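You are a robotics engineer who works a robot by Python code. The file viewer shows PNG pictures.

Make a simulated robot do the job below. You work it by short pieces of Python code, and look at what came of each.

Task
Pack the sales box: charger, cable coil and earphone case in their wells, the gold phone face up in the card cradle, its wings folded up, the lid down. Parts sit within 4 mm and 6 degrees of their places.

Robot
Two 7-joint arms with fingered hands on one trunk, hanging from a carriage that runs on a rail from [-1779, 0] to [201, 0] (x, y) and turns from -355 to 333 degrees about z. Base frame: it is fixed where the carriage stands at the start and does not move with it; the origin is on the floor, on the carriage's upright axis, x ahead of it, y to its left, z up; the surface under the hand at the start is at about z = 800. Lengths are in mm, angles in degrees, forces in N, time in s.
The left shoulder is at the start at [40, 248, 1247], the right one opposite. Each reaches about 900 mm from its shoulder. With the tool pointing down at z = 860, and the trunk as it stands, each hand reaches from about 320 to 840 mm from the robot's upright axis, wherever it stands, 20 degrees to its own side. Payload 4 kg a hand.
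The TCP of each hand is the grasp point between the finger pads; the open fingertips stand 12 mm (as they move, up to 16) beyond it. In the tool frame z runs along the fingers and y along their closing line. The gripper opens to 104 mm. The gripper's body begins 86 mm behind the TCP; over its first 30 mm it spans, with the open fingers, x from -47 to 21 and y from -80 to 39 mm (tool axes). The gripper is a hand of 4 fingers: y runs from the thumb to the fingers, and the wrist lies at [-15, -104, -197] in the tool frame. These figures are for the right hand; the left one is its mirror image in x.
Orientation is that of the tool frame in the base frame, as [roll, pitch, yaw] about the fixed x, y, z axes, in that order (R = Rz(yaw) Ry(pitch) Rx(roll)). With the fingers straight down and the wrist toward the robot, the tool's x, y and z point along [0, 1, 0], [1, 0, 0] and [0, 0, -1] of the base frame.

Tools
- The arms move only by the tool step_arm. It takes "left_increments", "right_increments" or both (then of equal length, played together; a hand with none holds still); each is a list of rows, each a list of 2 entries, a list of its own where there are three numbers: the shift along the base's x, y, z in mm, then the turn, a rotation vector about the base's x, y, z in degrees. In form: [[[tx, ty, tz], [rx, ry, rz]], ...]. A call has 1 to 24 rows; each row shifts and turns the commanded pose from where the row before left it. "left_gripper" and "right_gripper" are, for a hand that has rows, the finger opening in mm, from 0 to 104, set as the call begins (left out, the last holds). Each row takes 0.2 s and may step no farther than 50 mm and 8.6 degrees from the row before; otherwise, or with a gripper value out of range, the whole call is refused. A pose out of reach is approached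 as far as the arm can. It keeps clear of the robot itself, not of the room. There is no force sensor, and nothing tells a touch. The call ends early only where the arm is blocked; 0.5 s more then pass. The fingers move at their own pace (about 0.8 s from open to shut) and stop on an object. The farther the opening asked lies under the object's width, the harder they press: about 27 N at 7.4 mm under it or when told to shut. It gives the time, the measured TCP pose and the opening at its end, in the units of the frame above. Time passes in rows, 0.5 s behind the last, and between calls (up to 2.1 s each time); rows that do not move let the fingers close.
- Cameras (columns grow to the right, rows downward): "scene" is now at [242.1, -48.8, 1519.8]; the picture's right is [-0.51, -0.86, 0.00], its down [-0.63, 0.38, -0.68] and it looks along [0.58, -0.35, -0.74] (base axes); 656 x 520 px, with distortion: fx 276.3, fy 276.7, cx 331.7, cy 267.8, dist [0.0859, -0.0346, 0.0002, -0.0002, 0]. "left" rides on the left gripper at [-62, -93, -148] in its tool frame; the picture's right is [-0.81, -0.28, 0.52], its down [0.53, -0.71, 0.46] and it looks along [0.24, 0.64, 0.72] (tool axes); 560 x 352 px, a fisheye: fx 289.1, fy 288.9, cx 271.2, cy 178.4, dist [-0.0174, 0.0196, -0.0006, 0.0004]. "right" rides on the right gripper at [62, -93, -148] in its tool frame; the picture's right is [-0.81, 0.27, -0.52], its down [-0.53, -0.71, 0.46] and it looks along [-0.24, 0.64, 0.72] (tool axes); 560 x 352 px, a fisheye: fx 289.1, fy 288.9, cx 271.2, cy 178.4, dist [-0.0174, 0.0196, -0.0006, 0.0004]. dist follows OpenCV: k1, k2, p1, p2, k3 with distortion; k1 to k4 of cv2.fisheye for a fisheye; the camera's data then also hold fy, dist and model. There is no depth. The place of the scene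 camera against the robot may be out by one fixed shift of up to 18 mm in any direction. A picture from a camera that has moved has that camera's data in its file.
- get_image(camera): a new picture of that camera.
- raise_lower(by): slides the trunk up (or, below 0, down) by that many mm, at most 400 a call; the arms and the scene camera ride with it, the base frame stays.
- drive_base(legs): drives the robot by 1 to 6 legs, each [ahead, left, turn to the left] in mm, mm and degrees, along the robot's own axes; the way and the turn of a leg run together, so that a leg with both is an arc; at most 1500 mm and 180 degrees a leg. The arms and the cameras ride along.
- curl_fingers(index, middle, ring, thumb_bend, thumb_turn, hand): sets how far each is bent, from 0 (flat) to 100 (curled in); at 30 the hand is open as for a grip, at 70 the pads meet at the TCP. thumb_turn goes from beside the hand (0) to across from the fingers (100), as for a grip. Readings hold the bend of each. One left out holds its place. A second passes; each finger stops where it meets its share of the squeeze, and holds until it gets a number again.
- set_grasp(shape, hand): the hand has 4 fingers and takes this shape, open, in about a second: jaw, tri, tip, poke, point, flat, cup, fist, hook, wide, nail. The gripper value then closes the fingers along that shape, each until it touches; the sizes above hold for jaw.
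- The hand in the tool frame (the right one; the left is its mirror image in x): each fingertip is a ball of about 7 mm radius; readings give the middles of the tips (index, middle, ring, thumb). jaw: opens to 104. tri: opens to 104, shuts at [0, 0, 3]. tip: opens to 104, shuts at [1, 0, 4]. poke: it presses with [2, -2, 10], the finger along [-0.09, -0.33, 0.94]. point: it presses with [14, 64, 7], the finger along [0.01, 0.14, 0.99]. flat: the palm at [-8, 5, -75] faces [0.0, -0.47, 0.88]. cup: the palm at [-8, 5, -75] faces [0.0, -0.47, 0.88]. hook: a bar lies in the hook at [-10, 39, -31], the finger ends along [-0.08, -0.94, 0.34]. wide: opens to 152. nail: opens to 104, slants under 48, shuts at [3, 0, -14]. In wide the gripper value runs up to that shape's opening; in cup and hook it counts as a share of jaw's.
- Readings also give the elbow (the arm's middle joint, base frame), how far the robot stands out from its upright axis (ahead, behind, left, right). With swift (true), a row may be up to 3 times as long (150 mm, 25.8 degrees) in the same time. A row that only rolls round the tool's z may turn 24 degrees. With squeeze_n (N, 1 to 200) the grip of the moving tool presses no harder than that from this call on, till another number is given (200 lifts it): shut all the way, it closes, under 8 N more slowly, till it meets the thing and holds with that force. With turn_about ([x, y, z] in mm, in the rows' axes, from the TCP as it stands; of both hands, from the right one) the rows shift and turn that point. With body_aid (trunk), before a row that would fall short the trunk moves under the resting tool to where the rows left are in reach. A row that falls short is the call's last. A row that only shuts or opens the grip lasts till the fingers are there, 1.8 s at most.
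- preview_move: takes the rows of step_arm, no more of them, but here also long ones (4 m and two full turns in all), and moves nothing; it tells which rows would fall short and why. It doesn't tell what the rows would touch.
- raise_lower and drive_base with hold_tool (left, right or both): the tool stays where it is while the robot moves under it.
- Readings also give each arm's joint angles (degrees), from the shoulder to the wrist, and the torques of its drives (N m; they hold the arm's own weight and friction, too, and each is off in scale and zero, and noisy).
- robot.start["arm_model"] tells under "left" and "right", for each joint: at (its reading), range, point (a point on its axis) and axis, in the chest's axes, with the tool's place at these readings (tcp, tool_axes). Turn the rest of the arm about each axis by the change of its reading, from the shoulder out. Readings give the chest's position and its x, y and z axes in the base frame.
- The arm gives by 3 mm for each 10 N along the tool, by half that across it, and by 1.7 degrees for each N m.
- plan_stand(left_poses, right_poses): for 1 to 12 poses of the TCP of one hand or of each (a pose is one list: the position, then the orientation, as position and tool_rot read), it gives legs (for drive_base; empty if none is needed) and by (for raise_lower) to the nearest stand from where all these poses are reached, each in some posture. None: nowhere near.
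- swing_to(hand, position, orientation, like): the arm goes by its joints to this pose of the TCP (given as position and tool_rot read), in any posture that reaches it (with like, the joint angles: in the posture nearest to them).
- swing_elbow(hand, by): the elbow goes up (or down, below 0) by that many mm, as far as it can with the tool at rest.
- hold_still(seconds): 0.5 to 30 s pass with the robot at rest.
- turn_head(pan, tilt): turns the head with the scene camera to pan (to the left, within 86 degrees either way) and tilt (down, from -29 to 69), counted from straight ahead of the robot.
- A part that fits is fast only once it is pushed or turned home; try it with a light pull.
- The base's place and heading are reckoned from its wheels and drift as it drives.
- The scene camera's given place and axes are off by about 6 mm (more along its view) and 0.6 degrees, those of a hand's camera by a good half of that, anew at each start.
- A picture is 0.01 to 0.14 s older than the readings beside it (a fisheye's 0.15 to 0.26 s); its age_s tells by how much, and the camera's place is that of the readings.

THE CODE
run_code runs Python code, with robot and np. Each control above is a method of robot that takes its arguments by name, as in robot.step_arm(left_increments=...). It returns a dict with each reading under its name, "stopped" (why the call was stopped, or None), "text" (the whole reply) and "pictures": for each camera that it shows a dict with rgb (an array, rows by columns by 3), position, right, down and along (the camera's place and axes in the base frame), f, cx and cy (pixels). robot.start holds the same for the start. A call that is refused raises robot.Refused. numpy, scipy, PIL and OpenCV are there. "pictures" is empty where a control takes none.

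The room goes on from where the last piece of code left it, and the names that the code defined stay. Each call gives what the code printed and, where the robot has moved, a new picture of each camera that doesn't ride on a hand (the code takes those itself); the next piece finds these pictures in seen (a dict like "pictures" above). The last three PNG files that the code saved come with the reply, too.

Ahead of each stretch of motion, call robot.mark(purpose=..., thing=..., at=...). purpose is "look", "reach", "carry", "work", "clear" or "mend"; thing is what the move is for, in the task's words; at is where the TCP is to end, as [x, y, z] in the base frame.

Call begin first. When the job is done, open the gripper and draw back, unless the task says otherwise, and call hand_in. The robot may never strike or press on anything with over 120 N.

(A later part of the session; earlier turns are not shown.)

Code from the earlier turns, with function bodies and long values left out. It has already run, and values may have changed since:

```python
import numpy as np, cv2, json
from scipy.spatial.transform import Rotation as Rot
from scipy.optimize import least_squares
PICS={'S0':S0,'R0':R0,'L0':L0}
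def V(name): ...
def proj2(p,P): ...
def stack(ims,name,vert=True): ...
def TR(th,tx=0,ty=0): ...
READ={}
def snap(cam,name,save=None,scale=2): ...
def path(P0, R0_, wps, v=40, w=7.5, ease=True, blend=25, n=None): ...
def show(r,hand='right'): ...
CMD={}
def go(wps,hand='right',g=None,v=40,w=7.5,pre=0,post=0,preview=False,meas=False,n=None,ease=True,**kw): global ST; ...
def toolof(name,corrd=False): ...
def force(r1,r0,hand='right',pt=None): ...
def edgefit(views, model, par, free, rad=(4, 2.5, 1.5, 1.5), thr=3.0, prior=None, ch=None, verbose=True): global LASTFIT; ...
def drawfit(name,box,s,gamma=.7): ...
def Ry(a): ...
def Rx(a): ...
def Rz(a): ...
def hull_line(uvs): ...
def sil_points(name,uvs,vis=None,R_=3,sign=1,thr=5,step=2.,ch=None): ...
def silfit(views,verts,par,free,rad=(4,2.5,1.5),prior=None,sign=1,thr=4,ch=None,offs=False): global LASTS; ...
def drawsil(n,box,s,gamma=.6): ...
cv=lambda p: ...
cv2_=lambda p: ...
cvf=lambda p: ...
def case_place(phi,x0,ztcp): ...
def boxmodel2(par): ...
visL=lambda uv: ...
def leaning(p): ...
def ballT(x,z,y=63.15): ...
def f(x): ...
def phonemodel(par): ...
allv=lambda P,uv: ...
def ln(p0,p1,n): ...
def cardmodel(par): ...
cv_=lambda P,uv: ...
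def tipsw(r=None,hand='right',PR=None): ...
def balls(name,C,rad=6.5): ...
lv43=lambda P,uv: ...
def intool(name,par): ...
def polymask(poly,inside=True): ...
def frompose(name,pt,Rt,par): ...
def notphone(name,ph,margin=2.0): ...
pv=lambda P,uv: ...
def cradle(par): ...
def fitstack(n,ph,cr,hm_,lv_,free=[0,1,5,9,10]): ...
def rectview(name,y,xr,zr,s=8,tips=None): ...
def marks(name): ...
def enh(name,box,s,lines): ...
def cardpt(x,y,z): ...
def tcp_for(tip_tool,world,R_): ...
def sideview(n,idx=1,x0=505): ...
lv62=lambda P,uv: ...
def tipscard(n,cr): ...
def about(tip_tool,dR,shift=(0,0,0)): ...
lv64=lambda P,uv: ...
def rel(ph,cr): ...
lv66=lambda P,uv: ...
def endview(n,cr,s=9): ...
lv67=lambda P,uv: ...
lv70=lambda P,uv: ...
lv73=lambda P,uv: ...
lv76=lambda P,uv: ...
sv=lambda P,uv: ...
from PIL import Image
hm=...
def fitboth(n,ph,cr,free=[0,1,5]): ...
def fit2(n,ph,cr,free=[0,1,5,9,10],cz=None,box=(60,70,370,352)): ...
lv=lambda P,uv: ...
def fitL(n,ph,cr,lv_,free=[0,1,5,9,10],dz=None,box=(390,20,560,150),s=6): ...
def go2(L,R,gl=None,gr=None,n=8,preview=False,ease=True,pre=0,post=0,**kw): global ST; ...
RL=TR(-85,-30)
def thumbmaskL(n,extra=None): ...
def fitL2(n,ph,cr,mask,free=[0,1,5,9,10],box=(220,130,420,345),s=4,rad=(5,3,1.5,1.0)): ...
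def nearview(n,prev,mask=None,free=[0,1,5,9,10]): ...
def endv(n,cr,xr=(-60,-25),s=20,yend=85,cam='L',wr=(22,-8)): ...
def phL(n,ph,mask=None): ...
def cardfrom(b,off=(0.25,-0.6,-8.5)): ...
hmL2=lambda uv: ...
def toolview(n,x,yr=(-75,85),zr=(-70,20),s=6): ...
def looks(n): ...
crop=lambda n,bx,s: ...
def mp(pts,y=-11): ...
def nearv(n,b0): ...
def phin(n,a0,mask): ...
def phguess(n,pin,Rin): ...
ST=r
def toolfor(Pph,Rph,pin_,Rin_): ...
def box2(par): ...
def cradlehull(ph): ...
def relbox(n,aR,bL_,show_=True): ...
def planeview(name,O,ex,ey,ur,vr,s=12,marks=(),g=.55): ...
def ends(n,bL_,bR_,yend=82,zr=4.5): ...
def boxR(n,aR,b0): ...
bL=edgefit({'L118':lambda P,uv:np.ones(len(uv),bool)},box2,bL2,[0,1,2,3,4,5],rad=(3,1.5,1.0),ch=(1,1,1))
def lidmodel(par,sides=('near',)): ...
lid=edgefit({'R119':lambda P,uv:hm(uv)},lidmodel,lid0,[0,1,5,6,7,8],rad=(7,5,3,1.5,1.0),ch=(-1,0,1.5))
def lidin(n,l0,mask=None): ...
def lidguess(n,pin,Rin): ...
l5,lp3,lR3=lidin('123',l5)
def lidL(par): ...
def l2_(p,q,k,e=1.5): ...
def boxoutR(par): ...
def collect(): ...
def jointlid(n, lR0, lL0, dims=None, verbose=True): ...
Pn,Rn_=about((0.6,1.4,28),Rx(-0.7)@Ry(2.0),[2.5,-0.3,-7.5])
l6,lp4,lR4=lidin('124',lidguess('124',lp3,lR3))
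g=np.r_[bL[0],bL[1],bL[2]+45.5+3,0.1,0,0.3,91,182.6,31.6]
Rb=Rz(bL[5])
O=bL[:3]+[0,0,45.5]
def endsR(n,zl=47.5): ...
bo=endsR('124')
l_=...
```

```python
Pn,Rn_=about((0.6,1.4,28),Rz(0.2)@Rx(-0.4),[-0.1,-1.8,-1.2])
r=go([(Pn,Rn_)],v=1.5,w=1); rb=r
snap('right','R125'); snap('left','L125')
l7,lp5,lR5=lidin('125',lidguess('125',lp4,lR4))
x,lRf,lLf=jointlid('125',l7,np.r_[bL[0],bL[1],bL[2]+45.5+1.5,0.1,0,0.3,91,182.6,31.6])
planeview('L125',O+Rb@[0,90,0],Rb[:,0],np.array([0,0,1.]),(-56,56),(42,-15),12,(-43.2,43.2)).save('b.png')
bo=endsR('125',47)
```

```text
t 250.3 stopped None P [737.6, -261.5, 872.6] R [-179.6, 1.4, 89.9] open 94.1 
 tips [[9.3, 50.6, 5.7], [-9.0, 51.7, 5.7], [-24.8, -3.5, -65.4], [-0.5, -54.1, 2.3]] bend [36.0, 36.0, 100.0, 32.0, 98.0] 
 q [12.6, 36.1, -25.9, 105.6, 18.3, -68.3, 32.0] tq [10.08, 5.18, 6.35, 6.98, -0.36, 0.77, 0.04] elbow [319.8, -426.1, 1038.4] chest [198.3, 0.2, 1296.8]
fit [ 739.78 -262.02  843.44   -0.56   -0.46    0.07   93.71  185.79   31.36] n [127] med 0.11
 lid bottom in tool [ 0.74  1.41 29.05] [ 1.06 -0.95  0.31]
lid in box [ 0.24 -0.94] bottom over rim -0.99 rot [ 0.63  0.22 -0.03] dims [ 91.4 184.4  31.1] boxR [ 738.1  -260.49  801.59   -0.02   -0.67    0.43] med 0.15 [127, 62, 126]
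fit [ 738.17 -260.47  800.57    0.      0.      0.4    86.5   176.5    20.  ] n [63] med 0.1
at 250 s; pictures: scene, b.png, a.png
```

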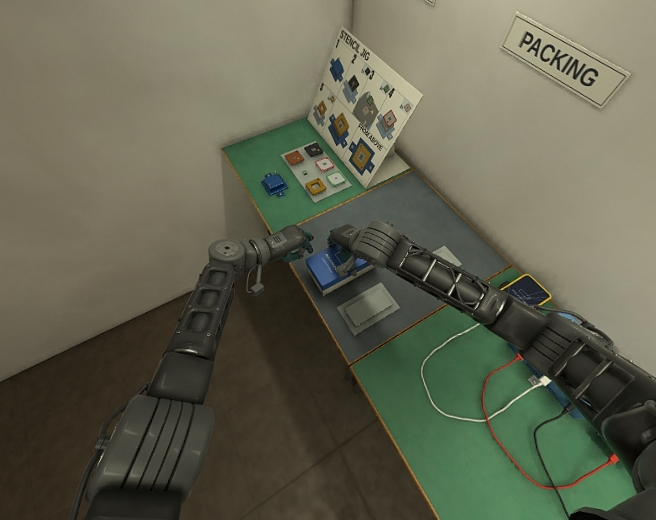

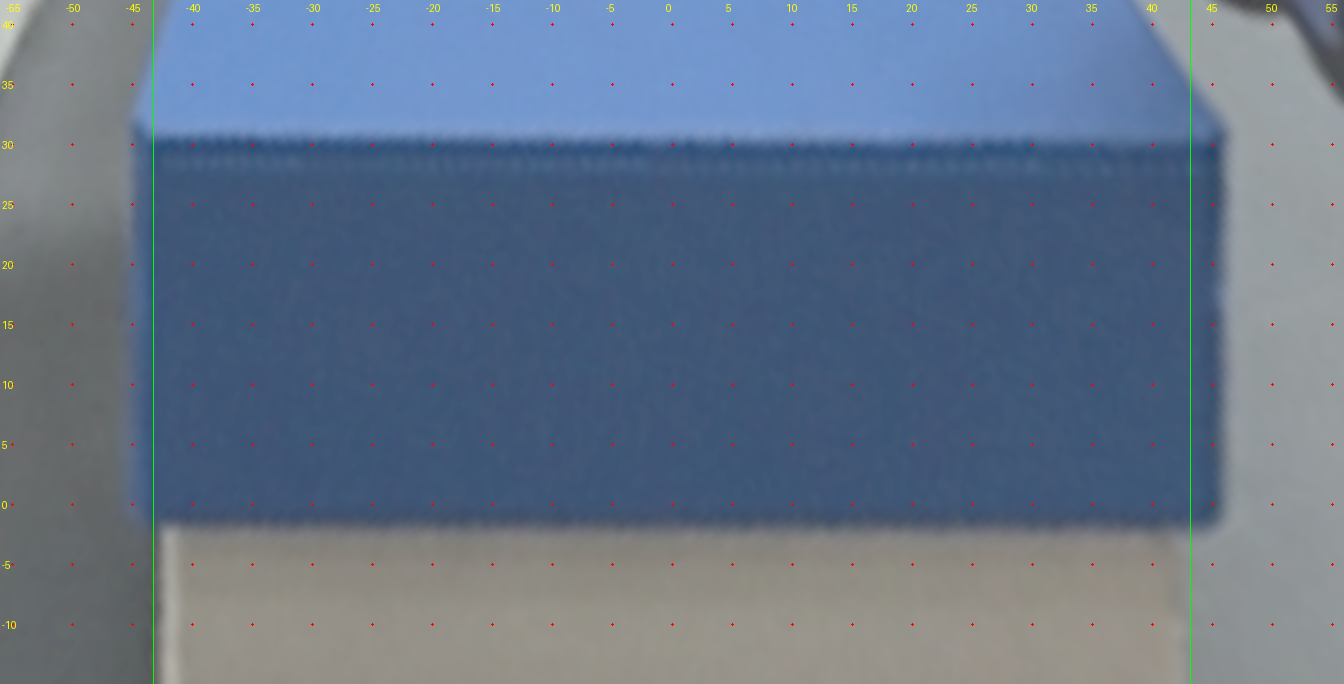

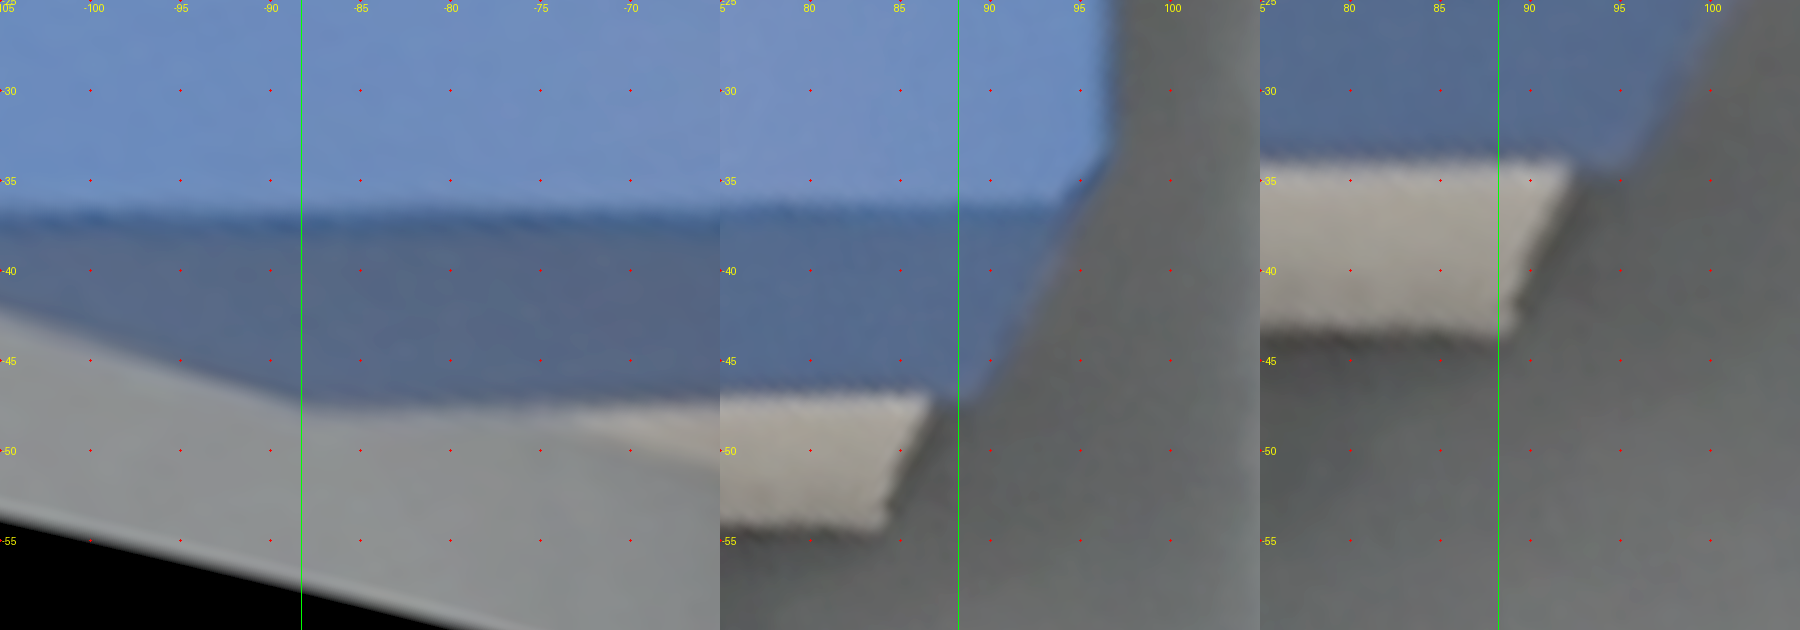

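```python
P0,R0_=CMD['right']
r=go([(P0+[0,0,-5],R0_)],v=2.0)
print(force(r,rb)[0])
snap('right','R126'); snap('left','L126')
l8,lp6,lR6=lidin('126',lidguess('126',lp5,lR5))
planeview('L126',O+Rb@[0,90,0],Rb[:,0],np.array([0,0,1.]),(-56,56),(42,-15),12,(-43.2,43.2)).save('b.png')
Image.fromarray(V('R126')['rgb']).resize((1120,704),Image.BICUBIC).save('a.png')
```

```text
t 251.4 stopped None P [738.9, -262.2, 867.0] R [-179.5, 1.4, 89.9] open 94.1 
 tips [[9.3, 50.6, 5.7], [-9.0, 51.7, 5.7], [-24.8, -3.5, -65.4], [-0.8, -53.7, 2.8]] bend [36.0, 36.0, 100.0, 32.0, 98.0] 
 q [12.5, 35.9, -26.1, 104.8, 18.2, -67.5, 31.9] tq [10.56, 5.32, 6.17, 7.08, -0.29, 0.74, -0.02] elbow [322.9, -425.7, 1036.1] chest [198.3, 0.2, 1296.8]
[ 0.51  0.05 -0.61]
fit [ 740.24 -262.05  837.43   -0.46   -0.25    0.1    93.71  185.79   31.36] n [126] med 0.1
 lid bottom in tool [ 0.75  1.28 29.  ] [ 1.07 -0.88  0.3 ]
at 251 s; pictures: scene, b.png, a.png
```

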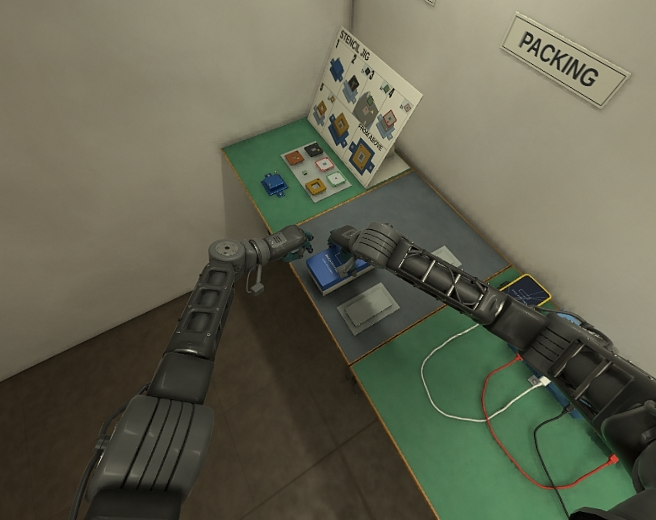

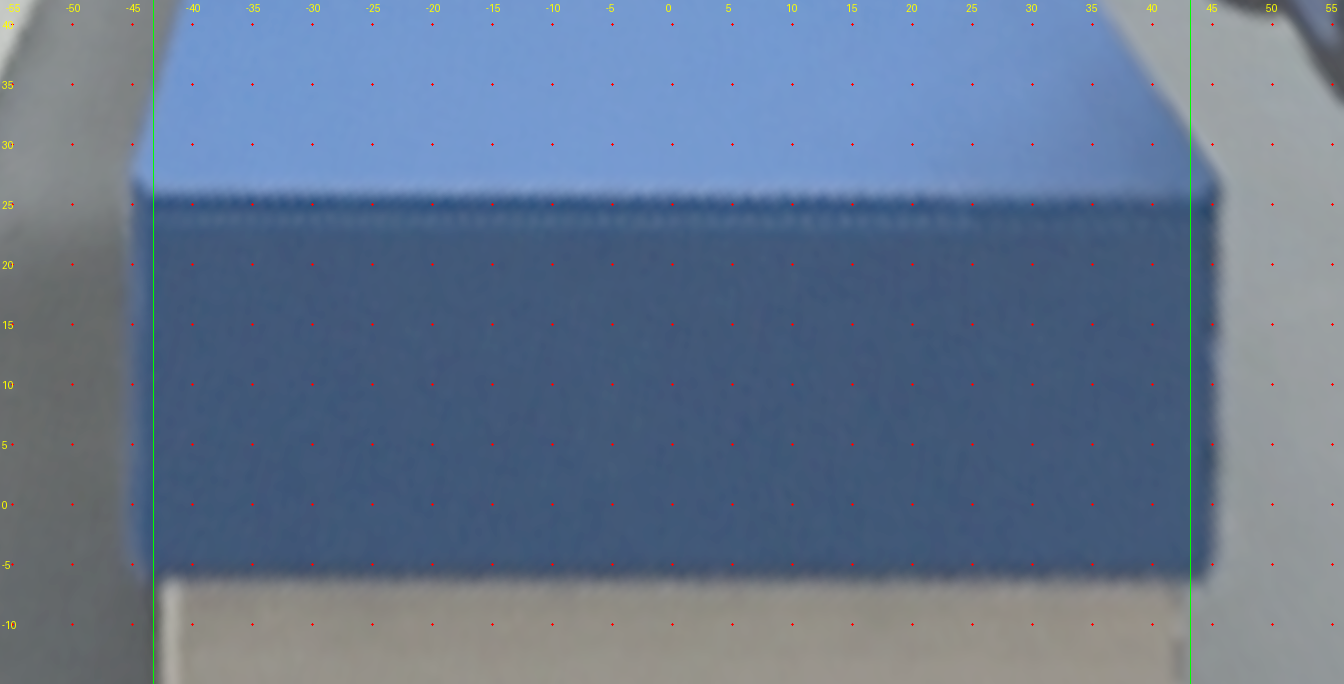

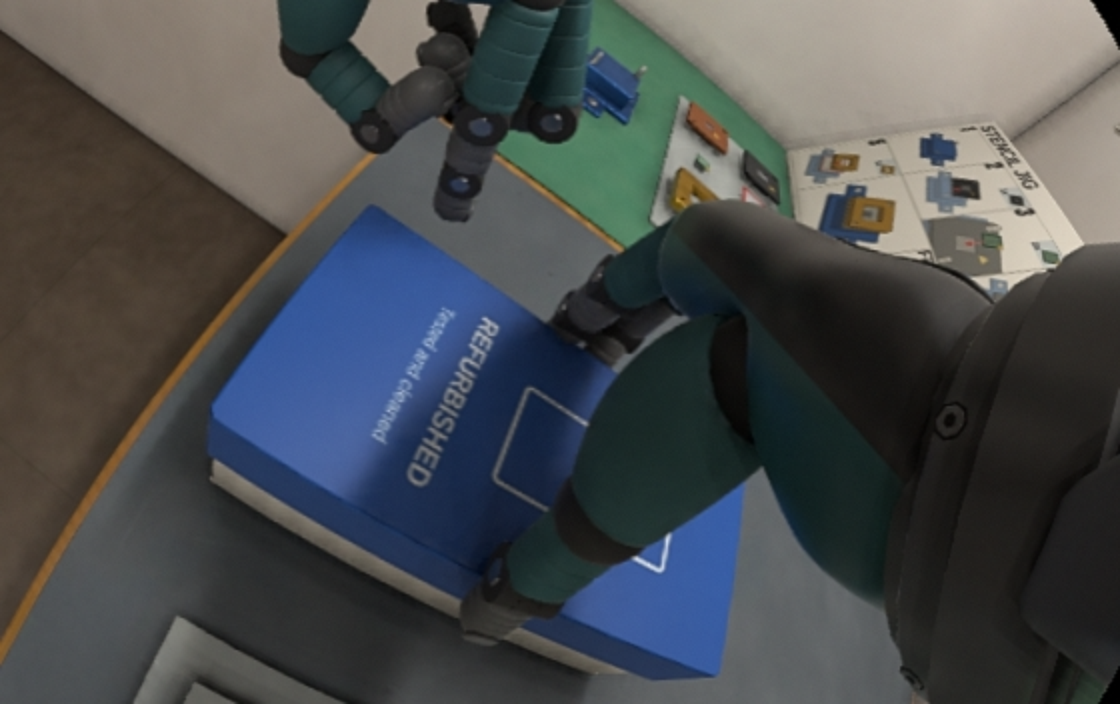

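```python
P0,R0_=CMD['right']
r=go([(P0+[0,0,-24.5],R0_)],v=3.5)
print(force(r,rb)[0])
snap('right','R127'); snap('left','L127')
l9,lp7,lR7=lidin('127',lidguess('127',lp6,lR6))
planeview('L127',O+Rb@[0,90,0],Rb[:,0],np.array([0,0,1.]),(-56,56),(15,-50),12,(-43.2,43.2)).save('b.png')
Image.fromarray(V('R127')['rgb']).resize((1120,704),Image.BICUBIC).save('a.png')
```

```text
t 253.4 stopped None P [739.1, -261.0, 845.5] R [-179.8, 1.6, 89.8] open 93.9 
 tips [[9.3, 50.6, 5.7], [-9.0, 51.7, 5.7], [-24.8, -3.5, -65.4], [0.2, -53.5, 2.6]] bend [36.0, 36.0, 100.0, 32.0, 98.0] 
 q [11.6, 35.0, -26.8, 102.1, 16.6, -64.2, 32.0] tq [8.48, 4.93, 5.32, 6.32, -0.36, 0.52, 0.07] elbow [321.0, -423.4, 1034.0] chest [198.3, 0.0, 1296.9]
[ 0.23 -0.12  2.38]
fit [ 740.99 -261.06  815.35   -0.49   -0.44   -0.03   93.71  185.79   31.36] n [129] med 0.11
 lid bottom in tool [ 0.85  0.91 28.9 ] [ 1.  -0.8  0.2]
at 253 s; pictures: scene, b.png, a.png
```

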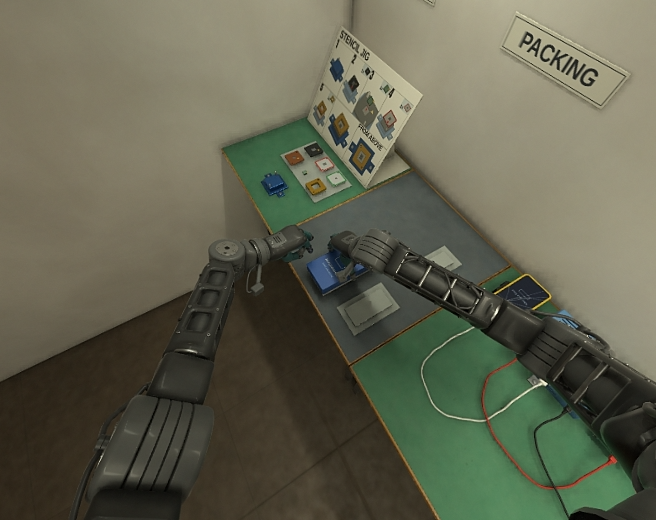

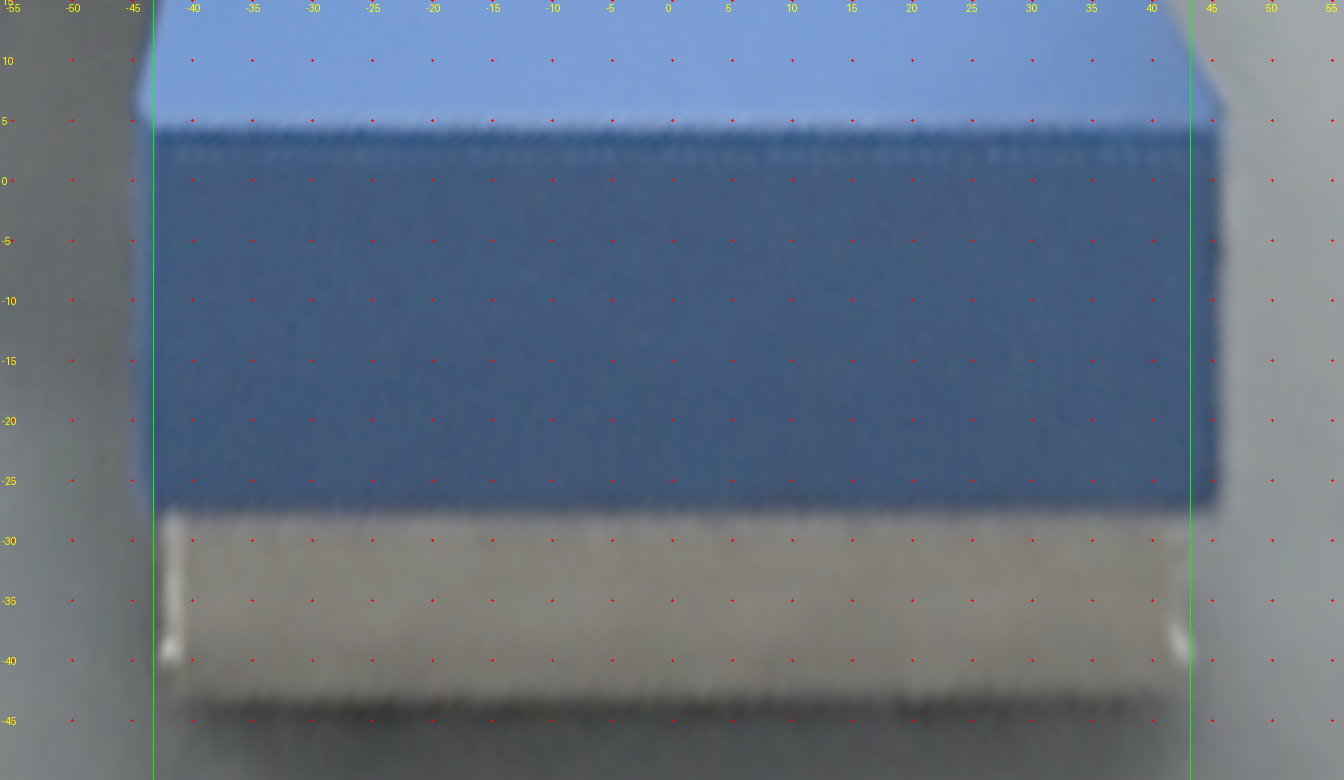

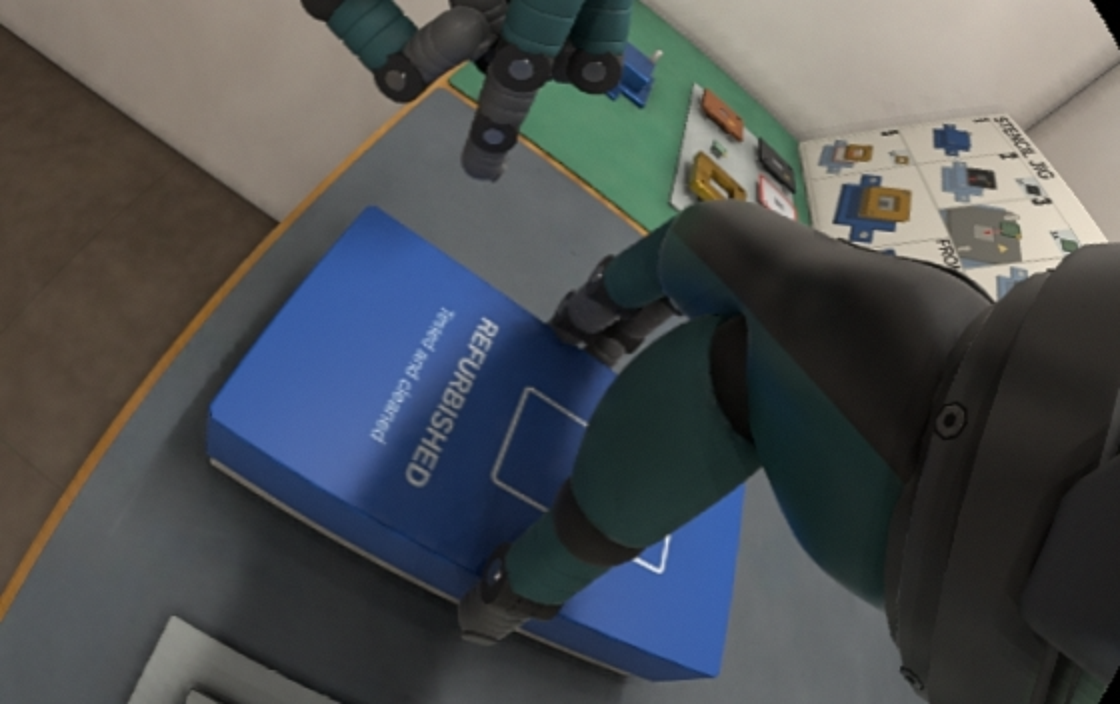

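```python
robot.mark(purpose="work",thing="lid, pressing it home",at=[739,-261,840])
P0,R0_=CMD['right']
r=go([(P0+[0,0,-4.5],R0_)],v=1.5,post=2)
print(force(r,rb)[0])
snap('right','R128'); snap('left','L128')
l9,lp8,lR8=lidin('128',lidguess('128',lp7,lR7))
planeview('L128',O+Rb@[0,90,0],Rb[:,0],np.array([0,0,1.]),(-56,56),(15,-50),12,(-43.2,43.2)).save('b.png')
```

```text
t 254.8 stopped None P [741.1, -262.1, 842.6] R [180.0, 1.5, 89.9] open 93.8 
 tips [[9.3, 50.6, 5.7], [-9.0, 51.7, 5.7], [-24.8, -3.5, -65.4], [0.2, -53.5, 2.6]] bend [36.0, 36.0, 100.0, 32.0, 98.0] 
 q [11.4, 34.9, -26.8, 102.0, 16.3, -63.7, 32.1] tq [6.66, 5.43, 4.03, 4.18, -0.14, 0.02, -0.03] elbow [313.8, -421.5, 1032.5] chest [198.6, -0.1, 1296.8]
[0.12 0.43 7.24]
fit [ 740.62 -261.81  815.34   -0.57   -0.64    0.11   93.71  185.79   31.36] n [129] med 0.11
 lid bottom in tool [ 0.82  0.68 27.71] [ 0.94 -0.77  0.22]
at 255 s; pictures: scene, b.png
```

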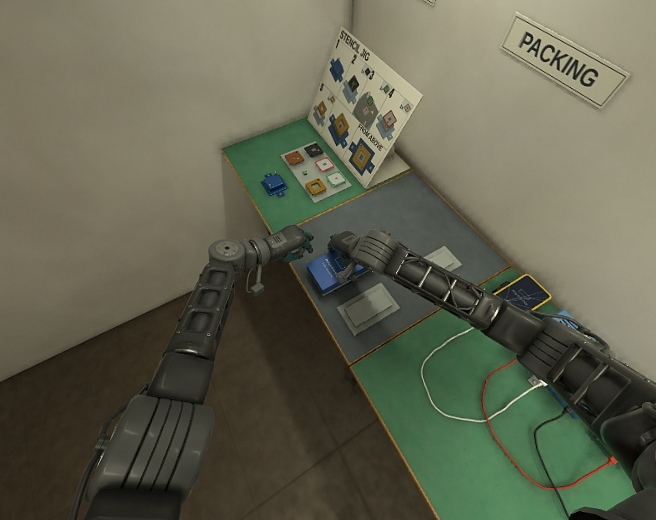

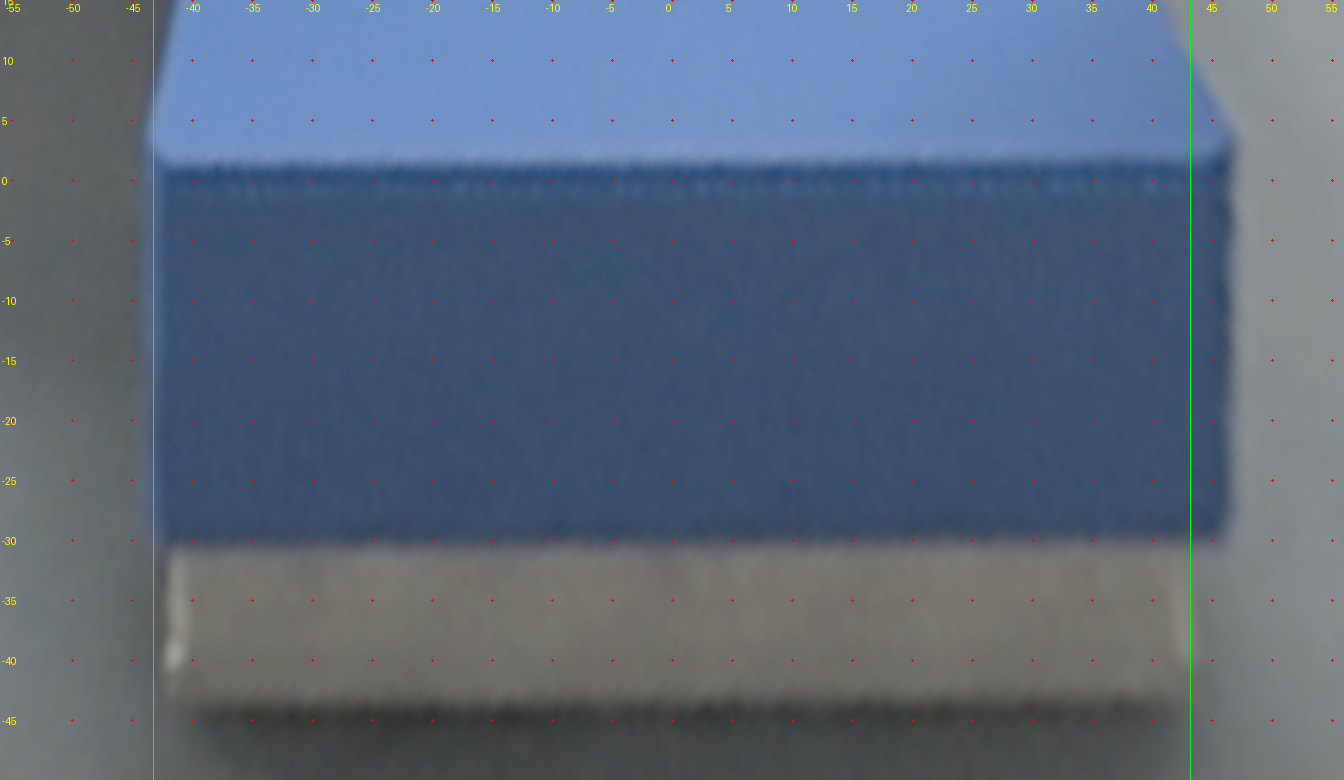

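```python
P0,R0_=CMD['right']; Rq=Rz(0.4)@Ry(-0.7)@TR(0)
r=go([(P0+[0,0,12],R0_),(P0+[0,-6,27],Rq)],g=104,pre=1,v=9)
rq=r
snap('right','R129'); snap('left','L129')
def lidw(n):
    l=edgefit({'R'+n:lambda P,uv:hm(uv)},lidmodel,np.r_[738.5,-260,817,0,0,0.3,lid[6:]*0.985],[0,1,2,3,4,5],rad=(7,5,3,1.5,1.0),ch=(-1,0,1.5)); return l
l=lidw('129'); print(((tipsw(PR=toolof('R129'))-l[:3])-[0,0,l[8]]).round(1))
planeview('L129',O+Rb@[0,90,0],Rb[:,0],np.array([0,0,1.]),(-56,56),(15,-50),12,(-43.2,43.2)).save('b.png')
drawfit('R129',(60,80,390,352),3).save('a.png')
```

```text
t 261.3 stopped None P [738.4, -265.6, 865.4] R [179.7, 0.2, 90.2] open 103.2 
 tips [[9.6, 56.8, 2.7], [-8.2, 57.6, 5.2], [-25.3, -5.0, -60.0], [0.5, -59.3, 2.7]] bend [31.0, 31.0, 98.0, 30.0, 97.0] 
 q [11.1, 36.8, -24.8, 104.8, 19.6, -64.8, 31.2] tq [9.56, 6.28, 6.29, 7.04, -0.18, 0.59, -0.01] elbow [316.2, -433.9, 1041.5] chest [198.4, 0.1, 1296.8]
fit [ 738.42 -260.86  817.87   -0.88   -0.86    0.16   92.3   183.01   30.89] n [129] med 0.11
[[ 57.3   3.   12.8]
 [ 58.2 -14.8  10.4]
 [ -4.6 -31.8  75.4]
 [-58.8  -6.7  12.3]]
at 261 s; pictures: scene, b.png, a.png
```

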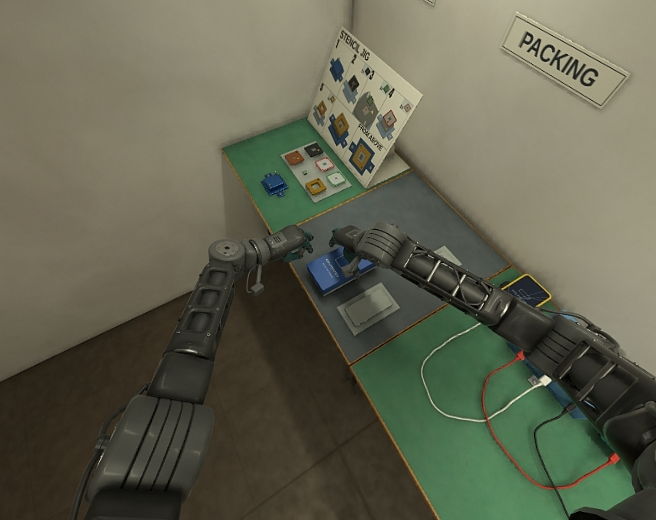

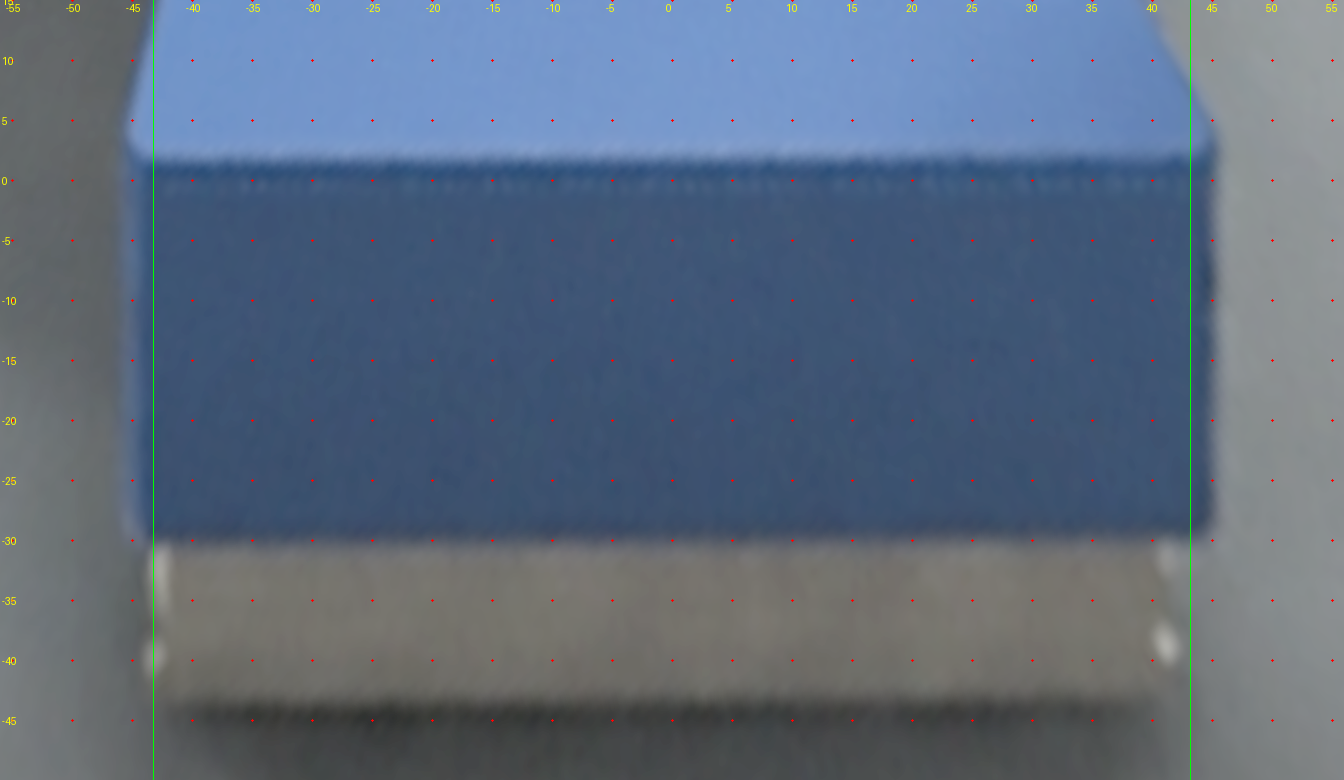

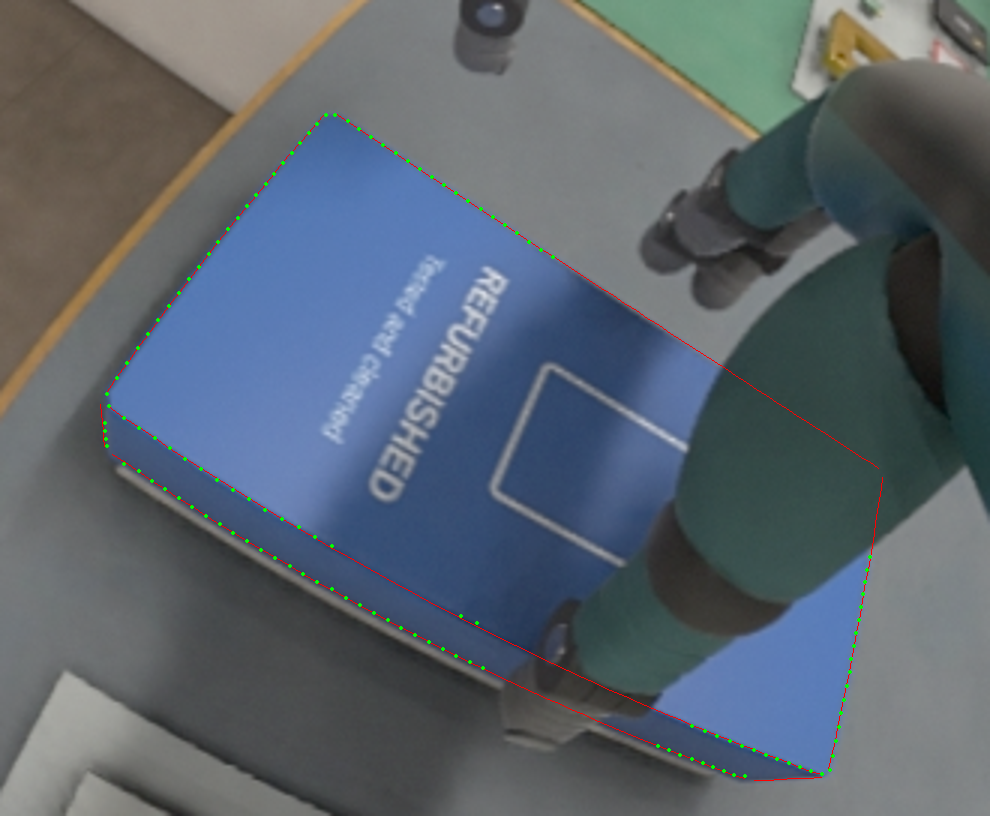

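```python
P0,R0_=CMD['right']
r=go([(P0+[0,0,-13],Rq)],g=16,pre=3,post=2,v=3)
print(force(r,rq)[0],tipsw())
snap('right','R130','a.png'); snap('left','L130')
planeview('L130',O+Rb@[0,90,0],Rb[:,0],np.array([0,0,1.]),(-56,56),(15,-50),12,(-43.2,43.2)).save('b.png')
```

```text
t 265.4 stopped None P [741.6, -266.9, 860.0] R [179.4, 0.1, 90.2] open 16.7 
 tips [[8.5, 14.6, 4.1], [-9.1, 15.4, 3.8], [-24.9, -7.5, -55.5], [0.3, -16.4, 3.1]] bend [64.0, 64.0, 95.0, 63.0, 100.0] 
 q [11.1, 36.4, -25.0, 103.7, 19.5, -63.7, 31.0] tq [4.39, 5.78, 2.6, 2.0, -0.16, -0.05, -0.11] elbow [317.4, -430.6, 1037.3] chest [198.7, -0.3, 1296.9]
[-4.83 -0.15 14.71] [[ 756.21 -258.36  856.04]
 [ 757.07 -275.95  856.38]
 [ 733.61 -291.73  915.46]
 [ 725.23 -266.66  856.73]]
at 265 s; pictures: scene, a.png, b.png
```

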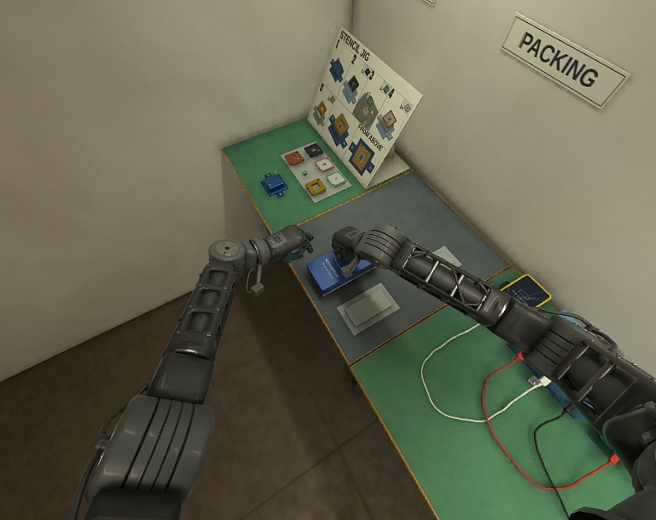

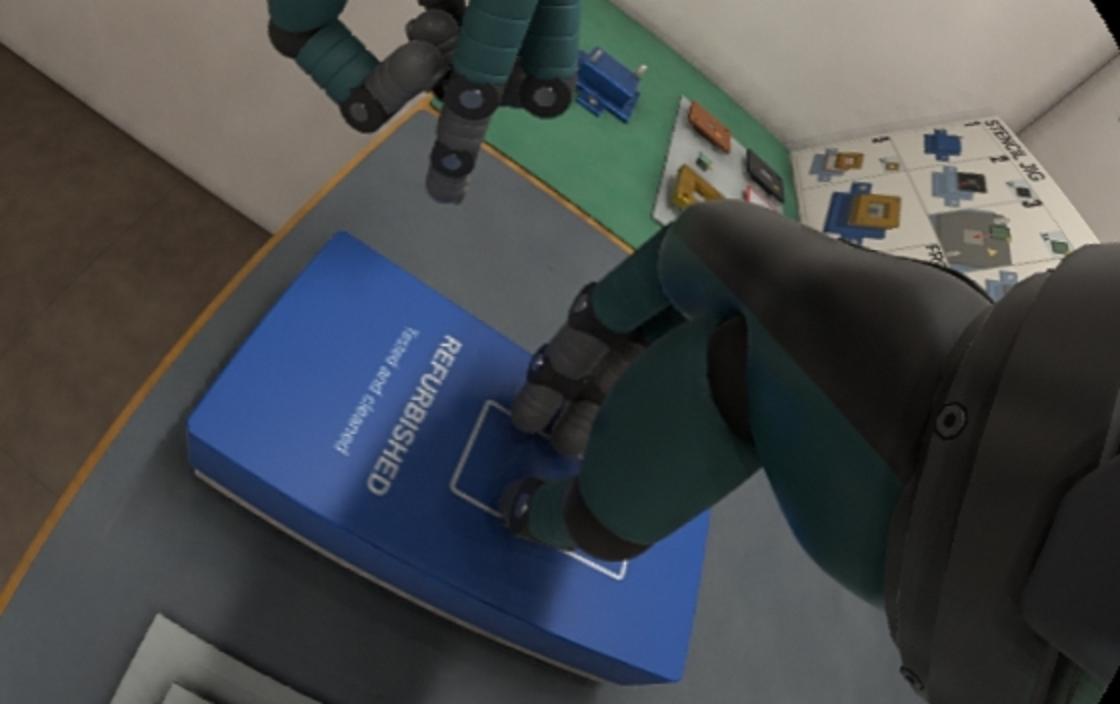

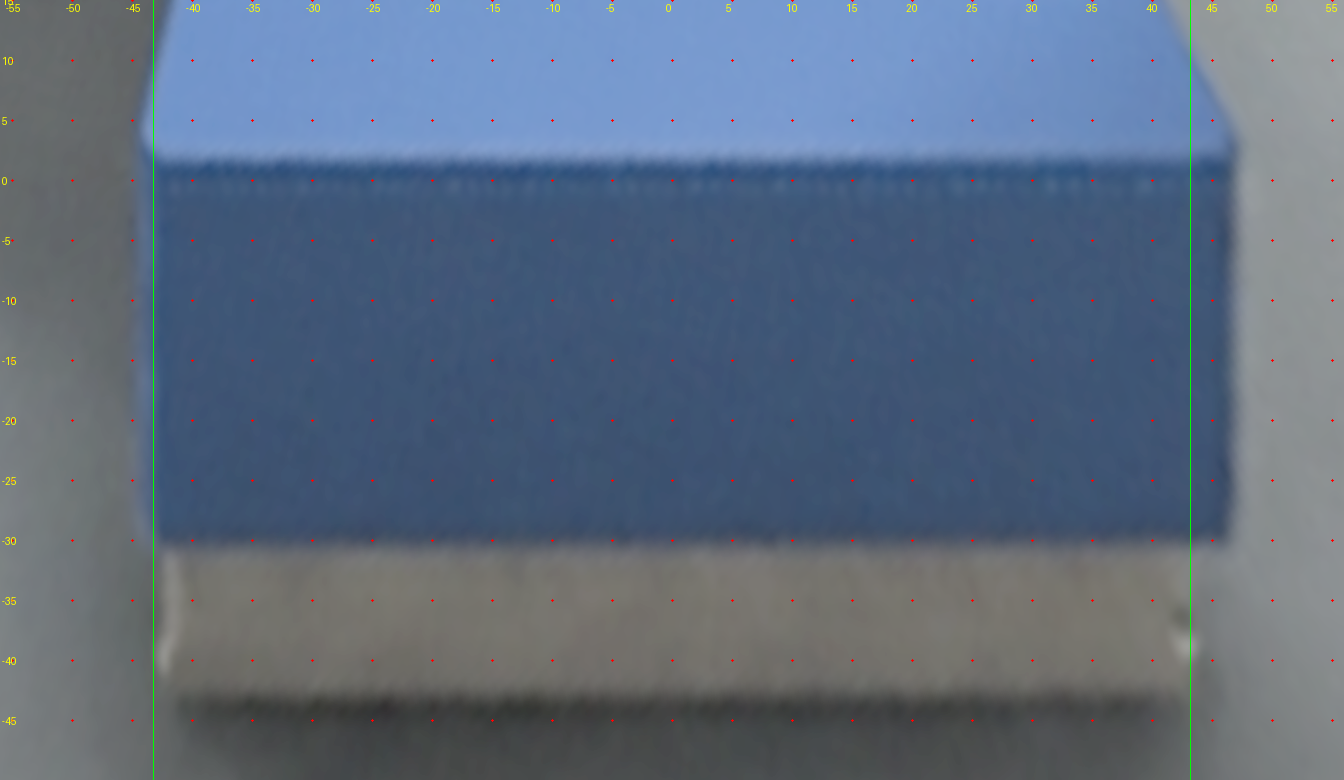

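```python
def fixedcam(n,ref='L118'):
    return n
ims=[]
for n in ('L128','L129','L130'):
    PICS['Lfix']=dict(PICS['L118']); PICS['Lfix']['rgb']=PICS[n]['rgb']; READ['Lfix']=READ['L118']
    try:
        ims.append(planeview('Lfix',O+Rb@[0,-90.6,0],Rb[:,0],np.array([0,0,1.]),(-56,56),(12,-8),12))
    except Exception as e: print(e)
PICS['Lfix']=dict(PICS['L118']); ims.append(planeview('Lfix',O+Rb@[0,-88.25,0],Rb[:,0],np.array([0,0,1.]),(-56,56),(12,-8),12))
stack(ims,'a.png',True)
l=lidw('130')
```

```text
fit [ 738.76 -260.31  817.62   -0.77   -0.86    0.12   92.3   183.01   30.89] n [136] med 0.11
at 265 s; pictures: a.png
```

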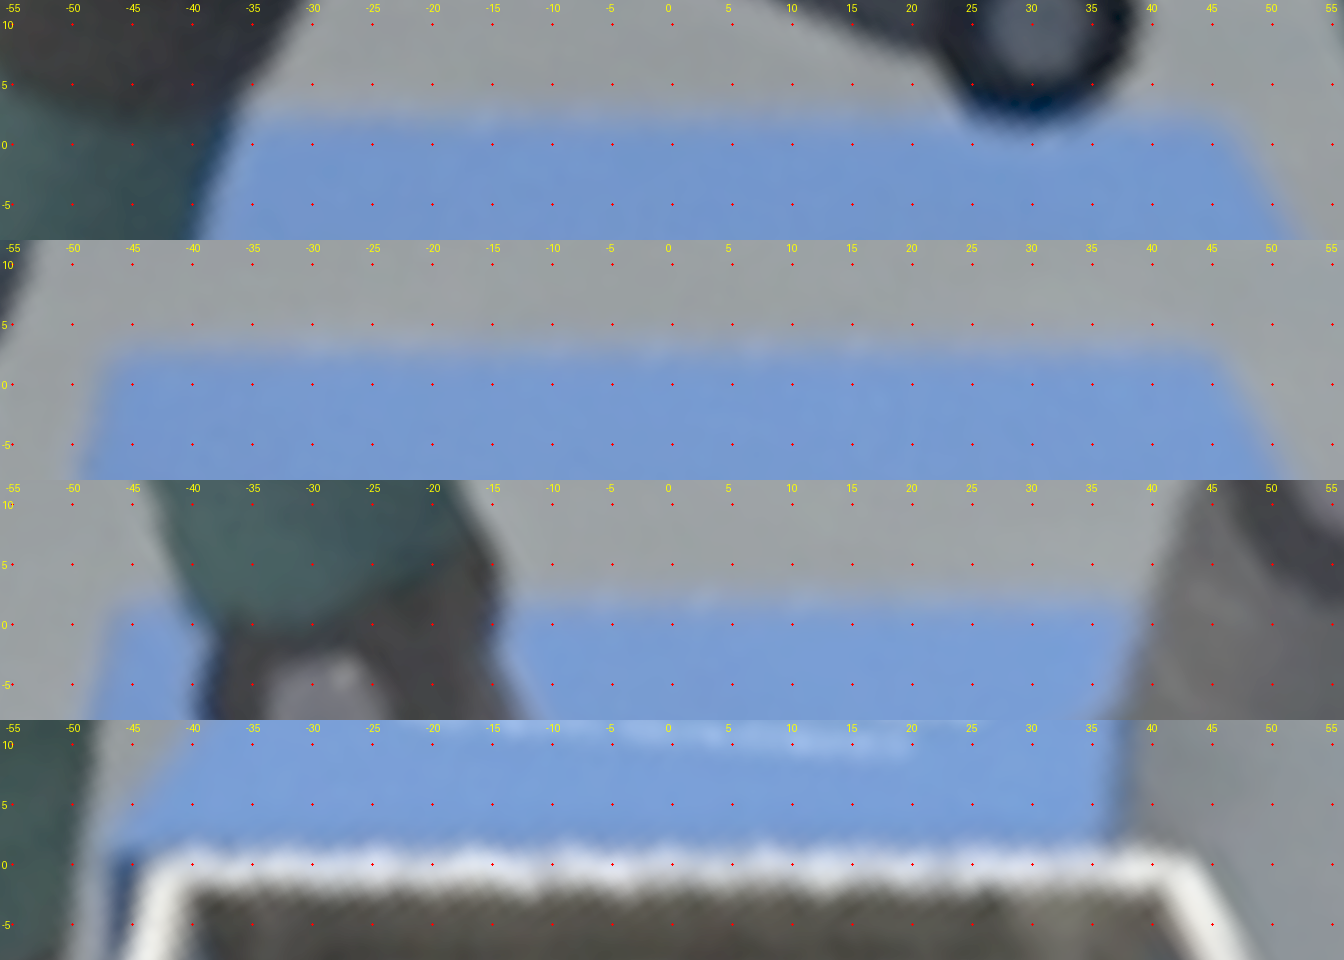

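```python
robot.mark(purpose="clear",thing="packed sales box",at=[620,-290,970])
P0,R0_=CMD['right']
r=go([(P0+[0,0,26],Rq)],v=13)
PL,_=CMD['left']
r=go2([(PL+[-25,45,35],RL),((690,-40,960),TR(-66,-24))],[(P0+[-15,-3,65],Rq),((620,-290,970),TR(0))],gr=104,n=8)
ST=robot.set_grasp(shape='jaw',hand='left'); show(ST,'left')
snap('right','R131','a.png'); snap('left','L131','b.png')
```

```text
t 266.7 stopped None P [739.2, -268.5, 876.5] R [179.4, 0.2, 90.1] open 16.6 
 tips [[8.5, 14.6, 4.1], [-9.1, 15.4, 3.8], [-24.9, -7.5, -55.5], [1.2, -15.5, 3.5]] bend [64.0, 64.0, 95.0, 63.0, 100.0] 
 q [11.5, 37.3, -24.2, 106.3, 20.5, -66.4, 31.1] tq [9.85, 6.05, 6.07, 7.08, -0.23, 0.68, -0.02] elbow [314.2, -434.8, 1041.5] chest [198.3, 0.0, 1296.8]
Traceback (most recent call last):
  File "code218", line 5, in <module>
    r=go2([(PL+[-25,45,35],RL),((690,-40,960),TR(-66,-24))],[(P0+[-15,-3,65],Rq),((620,-290,970),TR(0))],gr=104,n=8)
  File "code154", line 12, in go2
    r=robot.step_arm(**a,**kw); ST=r
Refused: row 1 steps farther than a row can; nothing moved
at 267 s; pictures: scene
```

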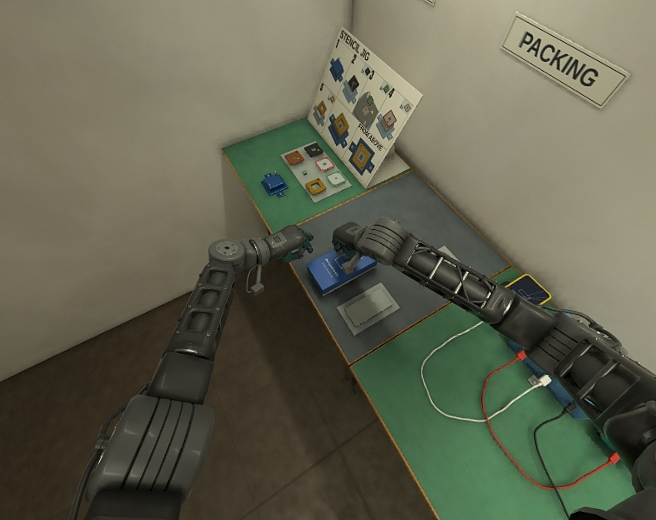

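```python
Lw=[(PL+[-25,45,35],RL),((690,-40,960),TR(-66,-24))]; Rw=[(P0+[-15,-3,65],Rq),((620,-290,970),TR(0))]
rl=path(*CMD['left'],Lw,30,6,n=9); rr=path(*CMD['right'],Rw,30,6,n=9)
print(robot.preview_move(left_increments=rl,right_increments=rr)['text'])
ST=robot.step_arm(left_increments=rl,right_increments=rr,right_gripper=104); show(ST)
CMD['left']=(np.array(Lw[-1][0],float),Lw[-1][1]); CMD['right']=(np.array(Rw[-1][0],float),Rw[-1][1])
ST=robot.set_grasp(shape='jaw',hand='left'); show(ST,'left')
snap('right','R131','a.png'); snap('left','L131','b.png')
```

```text
every row is in reach
left fingertips at the last pose, as now bent (base frame): [[689.0, -43.0, 959.0], [689.0, -15.0, 1003.0], [701.0, -3.0, 1009.0], [676.0, -24.0, 997.0]]
right fingertips at the last pose, as now bent (base frame): [[634.0, -283.0, 967.0], [634.0, -300.0, 967.0], [612.0, -316.0, 1026.0], [603.0, -291.0, 968.0]]
t 268.9 stopped None P [618.7, -290.3, 970.9] R [180.0, 0.4, 90.2] open 97.1 
 tips [[8.1, 53.9, 4.1], [-7.5, 59.3, 4.2], [-24.9, -7.5, -55.5], [0.4, -58.1, 0.5]] bend [33.0, 30.0, 95.0, 35.0, 98.0] 
 q [-9.3, 53.3, -6.7, 135.8, 28.8, -75.4, 39.4] tq [5.6, 8.29, 5.87, 5.28, -0.28, 0.52, -0.01] elbow [232.3, -503.4, 1098.2] chest [198.1, 0.5, 1298.2]
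t 269.8 stopped None P [690.6, -38.7, 962.5] R [155.9, 0.2, 23.9] open 92.8 
 tips [[-4.7, 55.6, 3.9], [10.7, 51.3, 3.9], [27.1, 50.8, 2.0], [-0.8, -57.0, 2.6]] bend [33.0, 36.0, 36.0, 34.0, 98.0] 
 q [51.2, 39.3, -75.8, 105.9, 63.0, -26.0, -4.8] tq [15.6, 0.81, 7.27, 5.35, 0.01, 0.89, -0.05] elbow [456.6, 429.4, 1136.8] chest [198.1, 0.5, 1298.3]
at 270 s; pictures: scene, a.png, b.png
```

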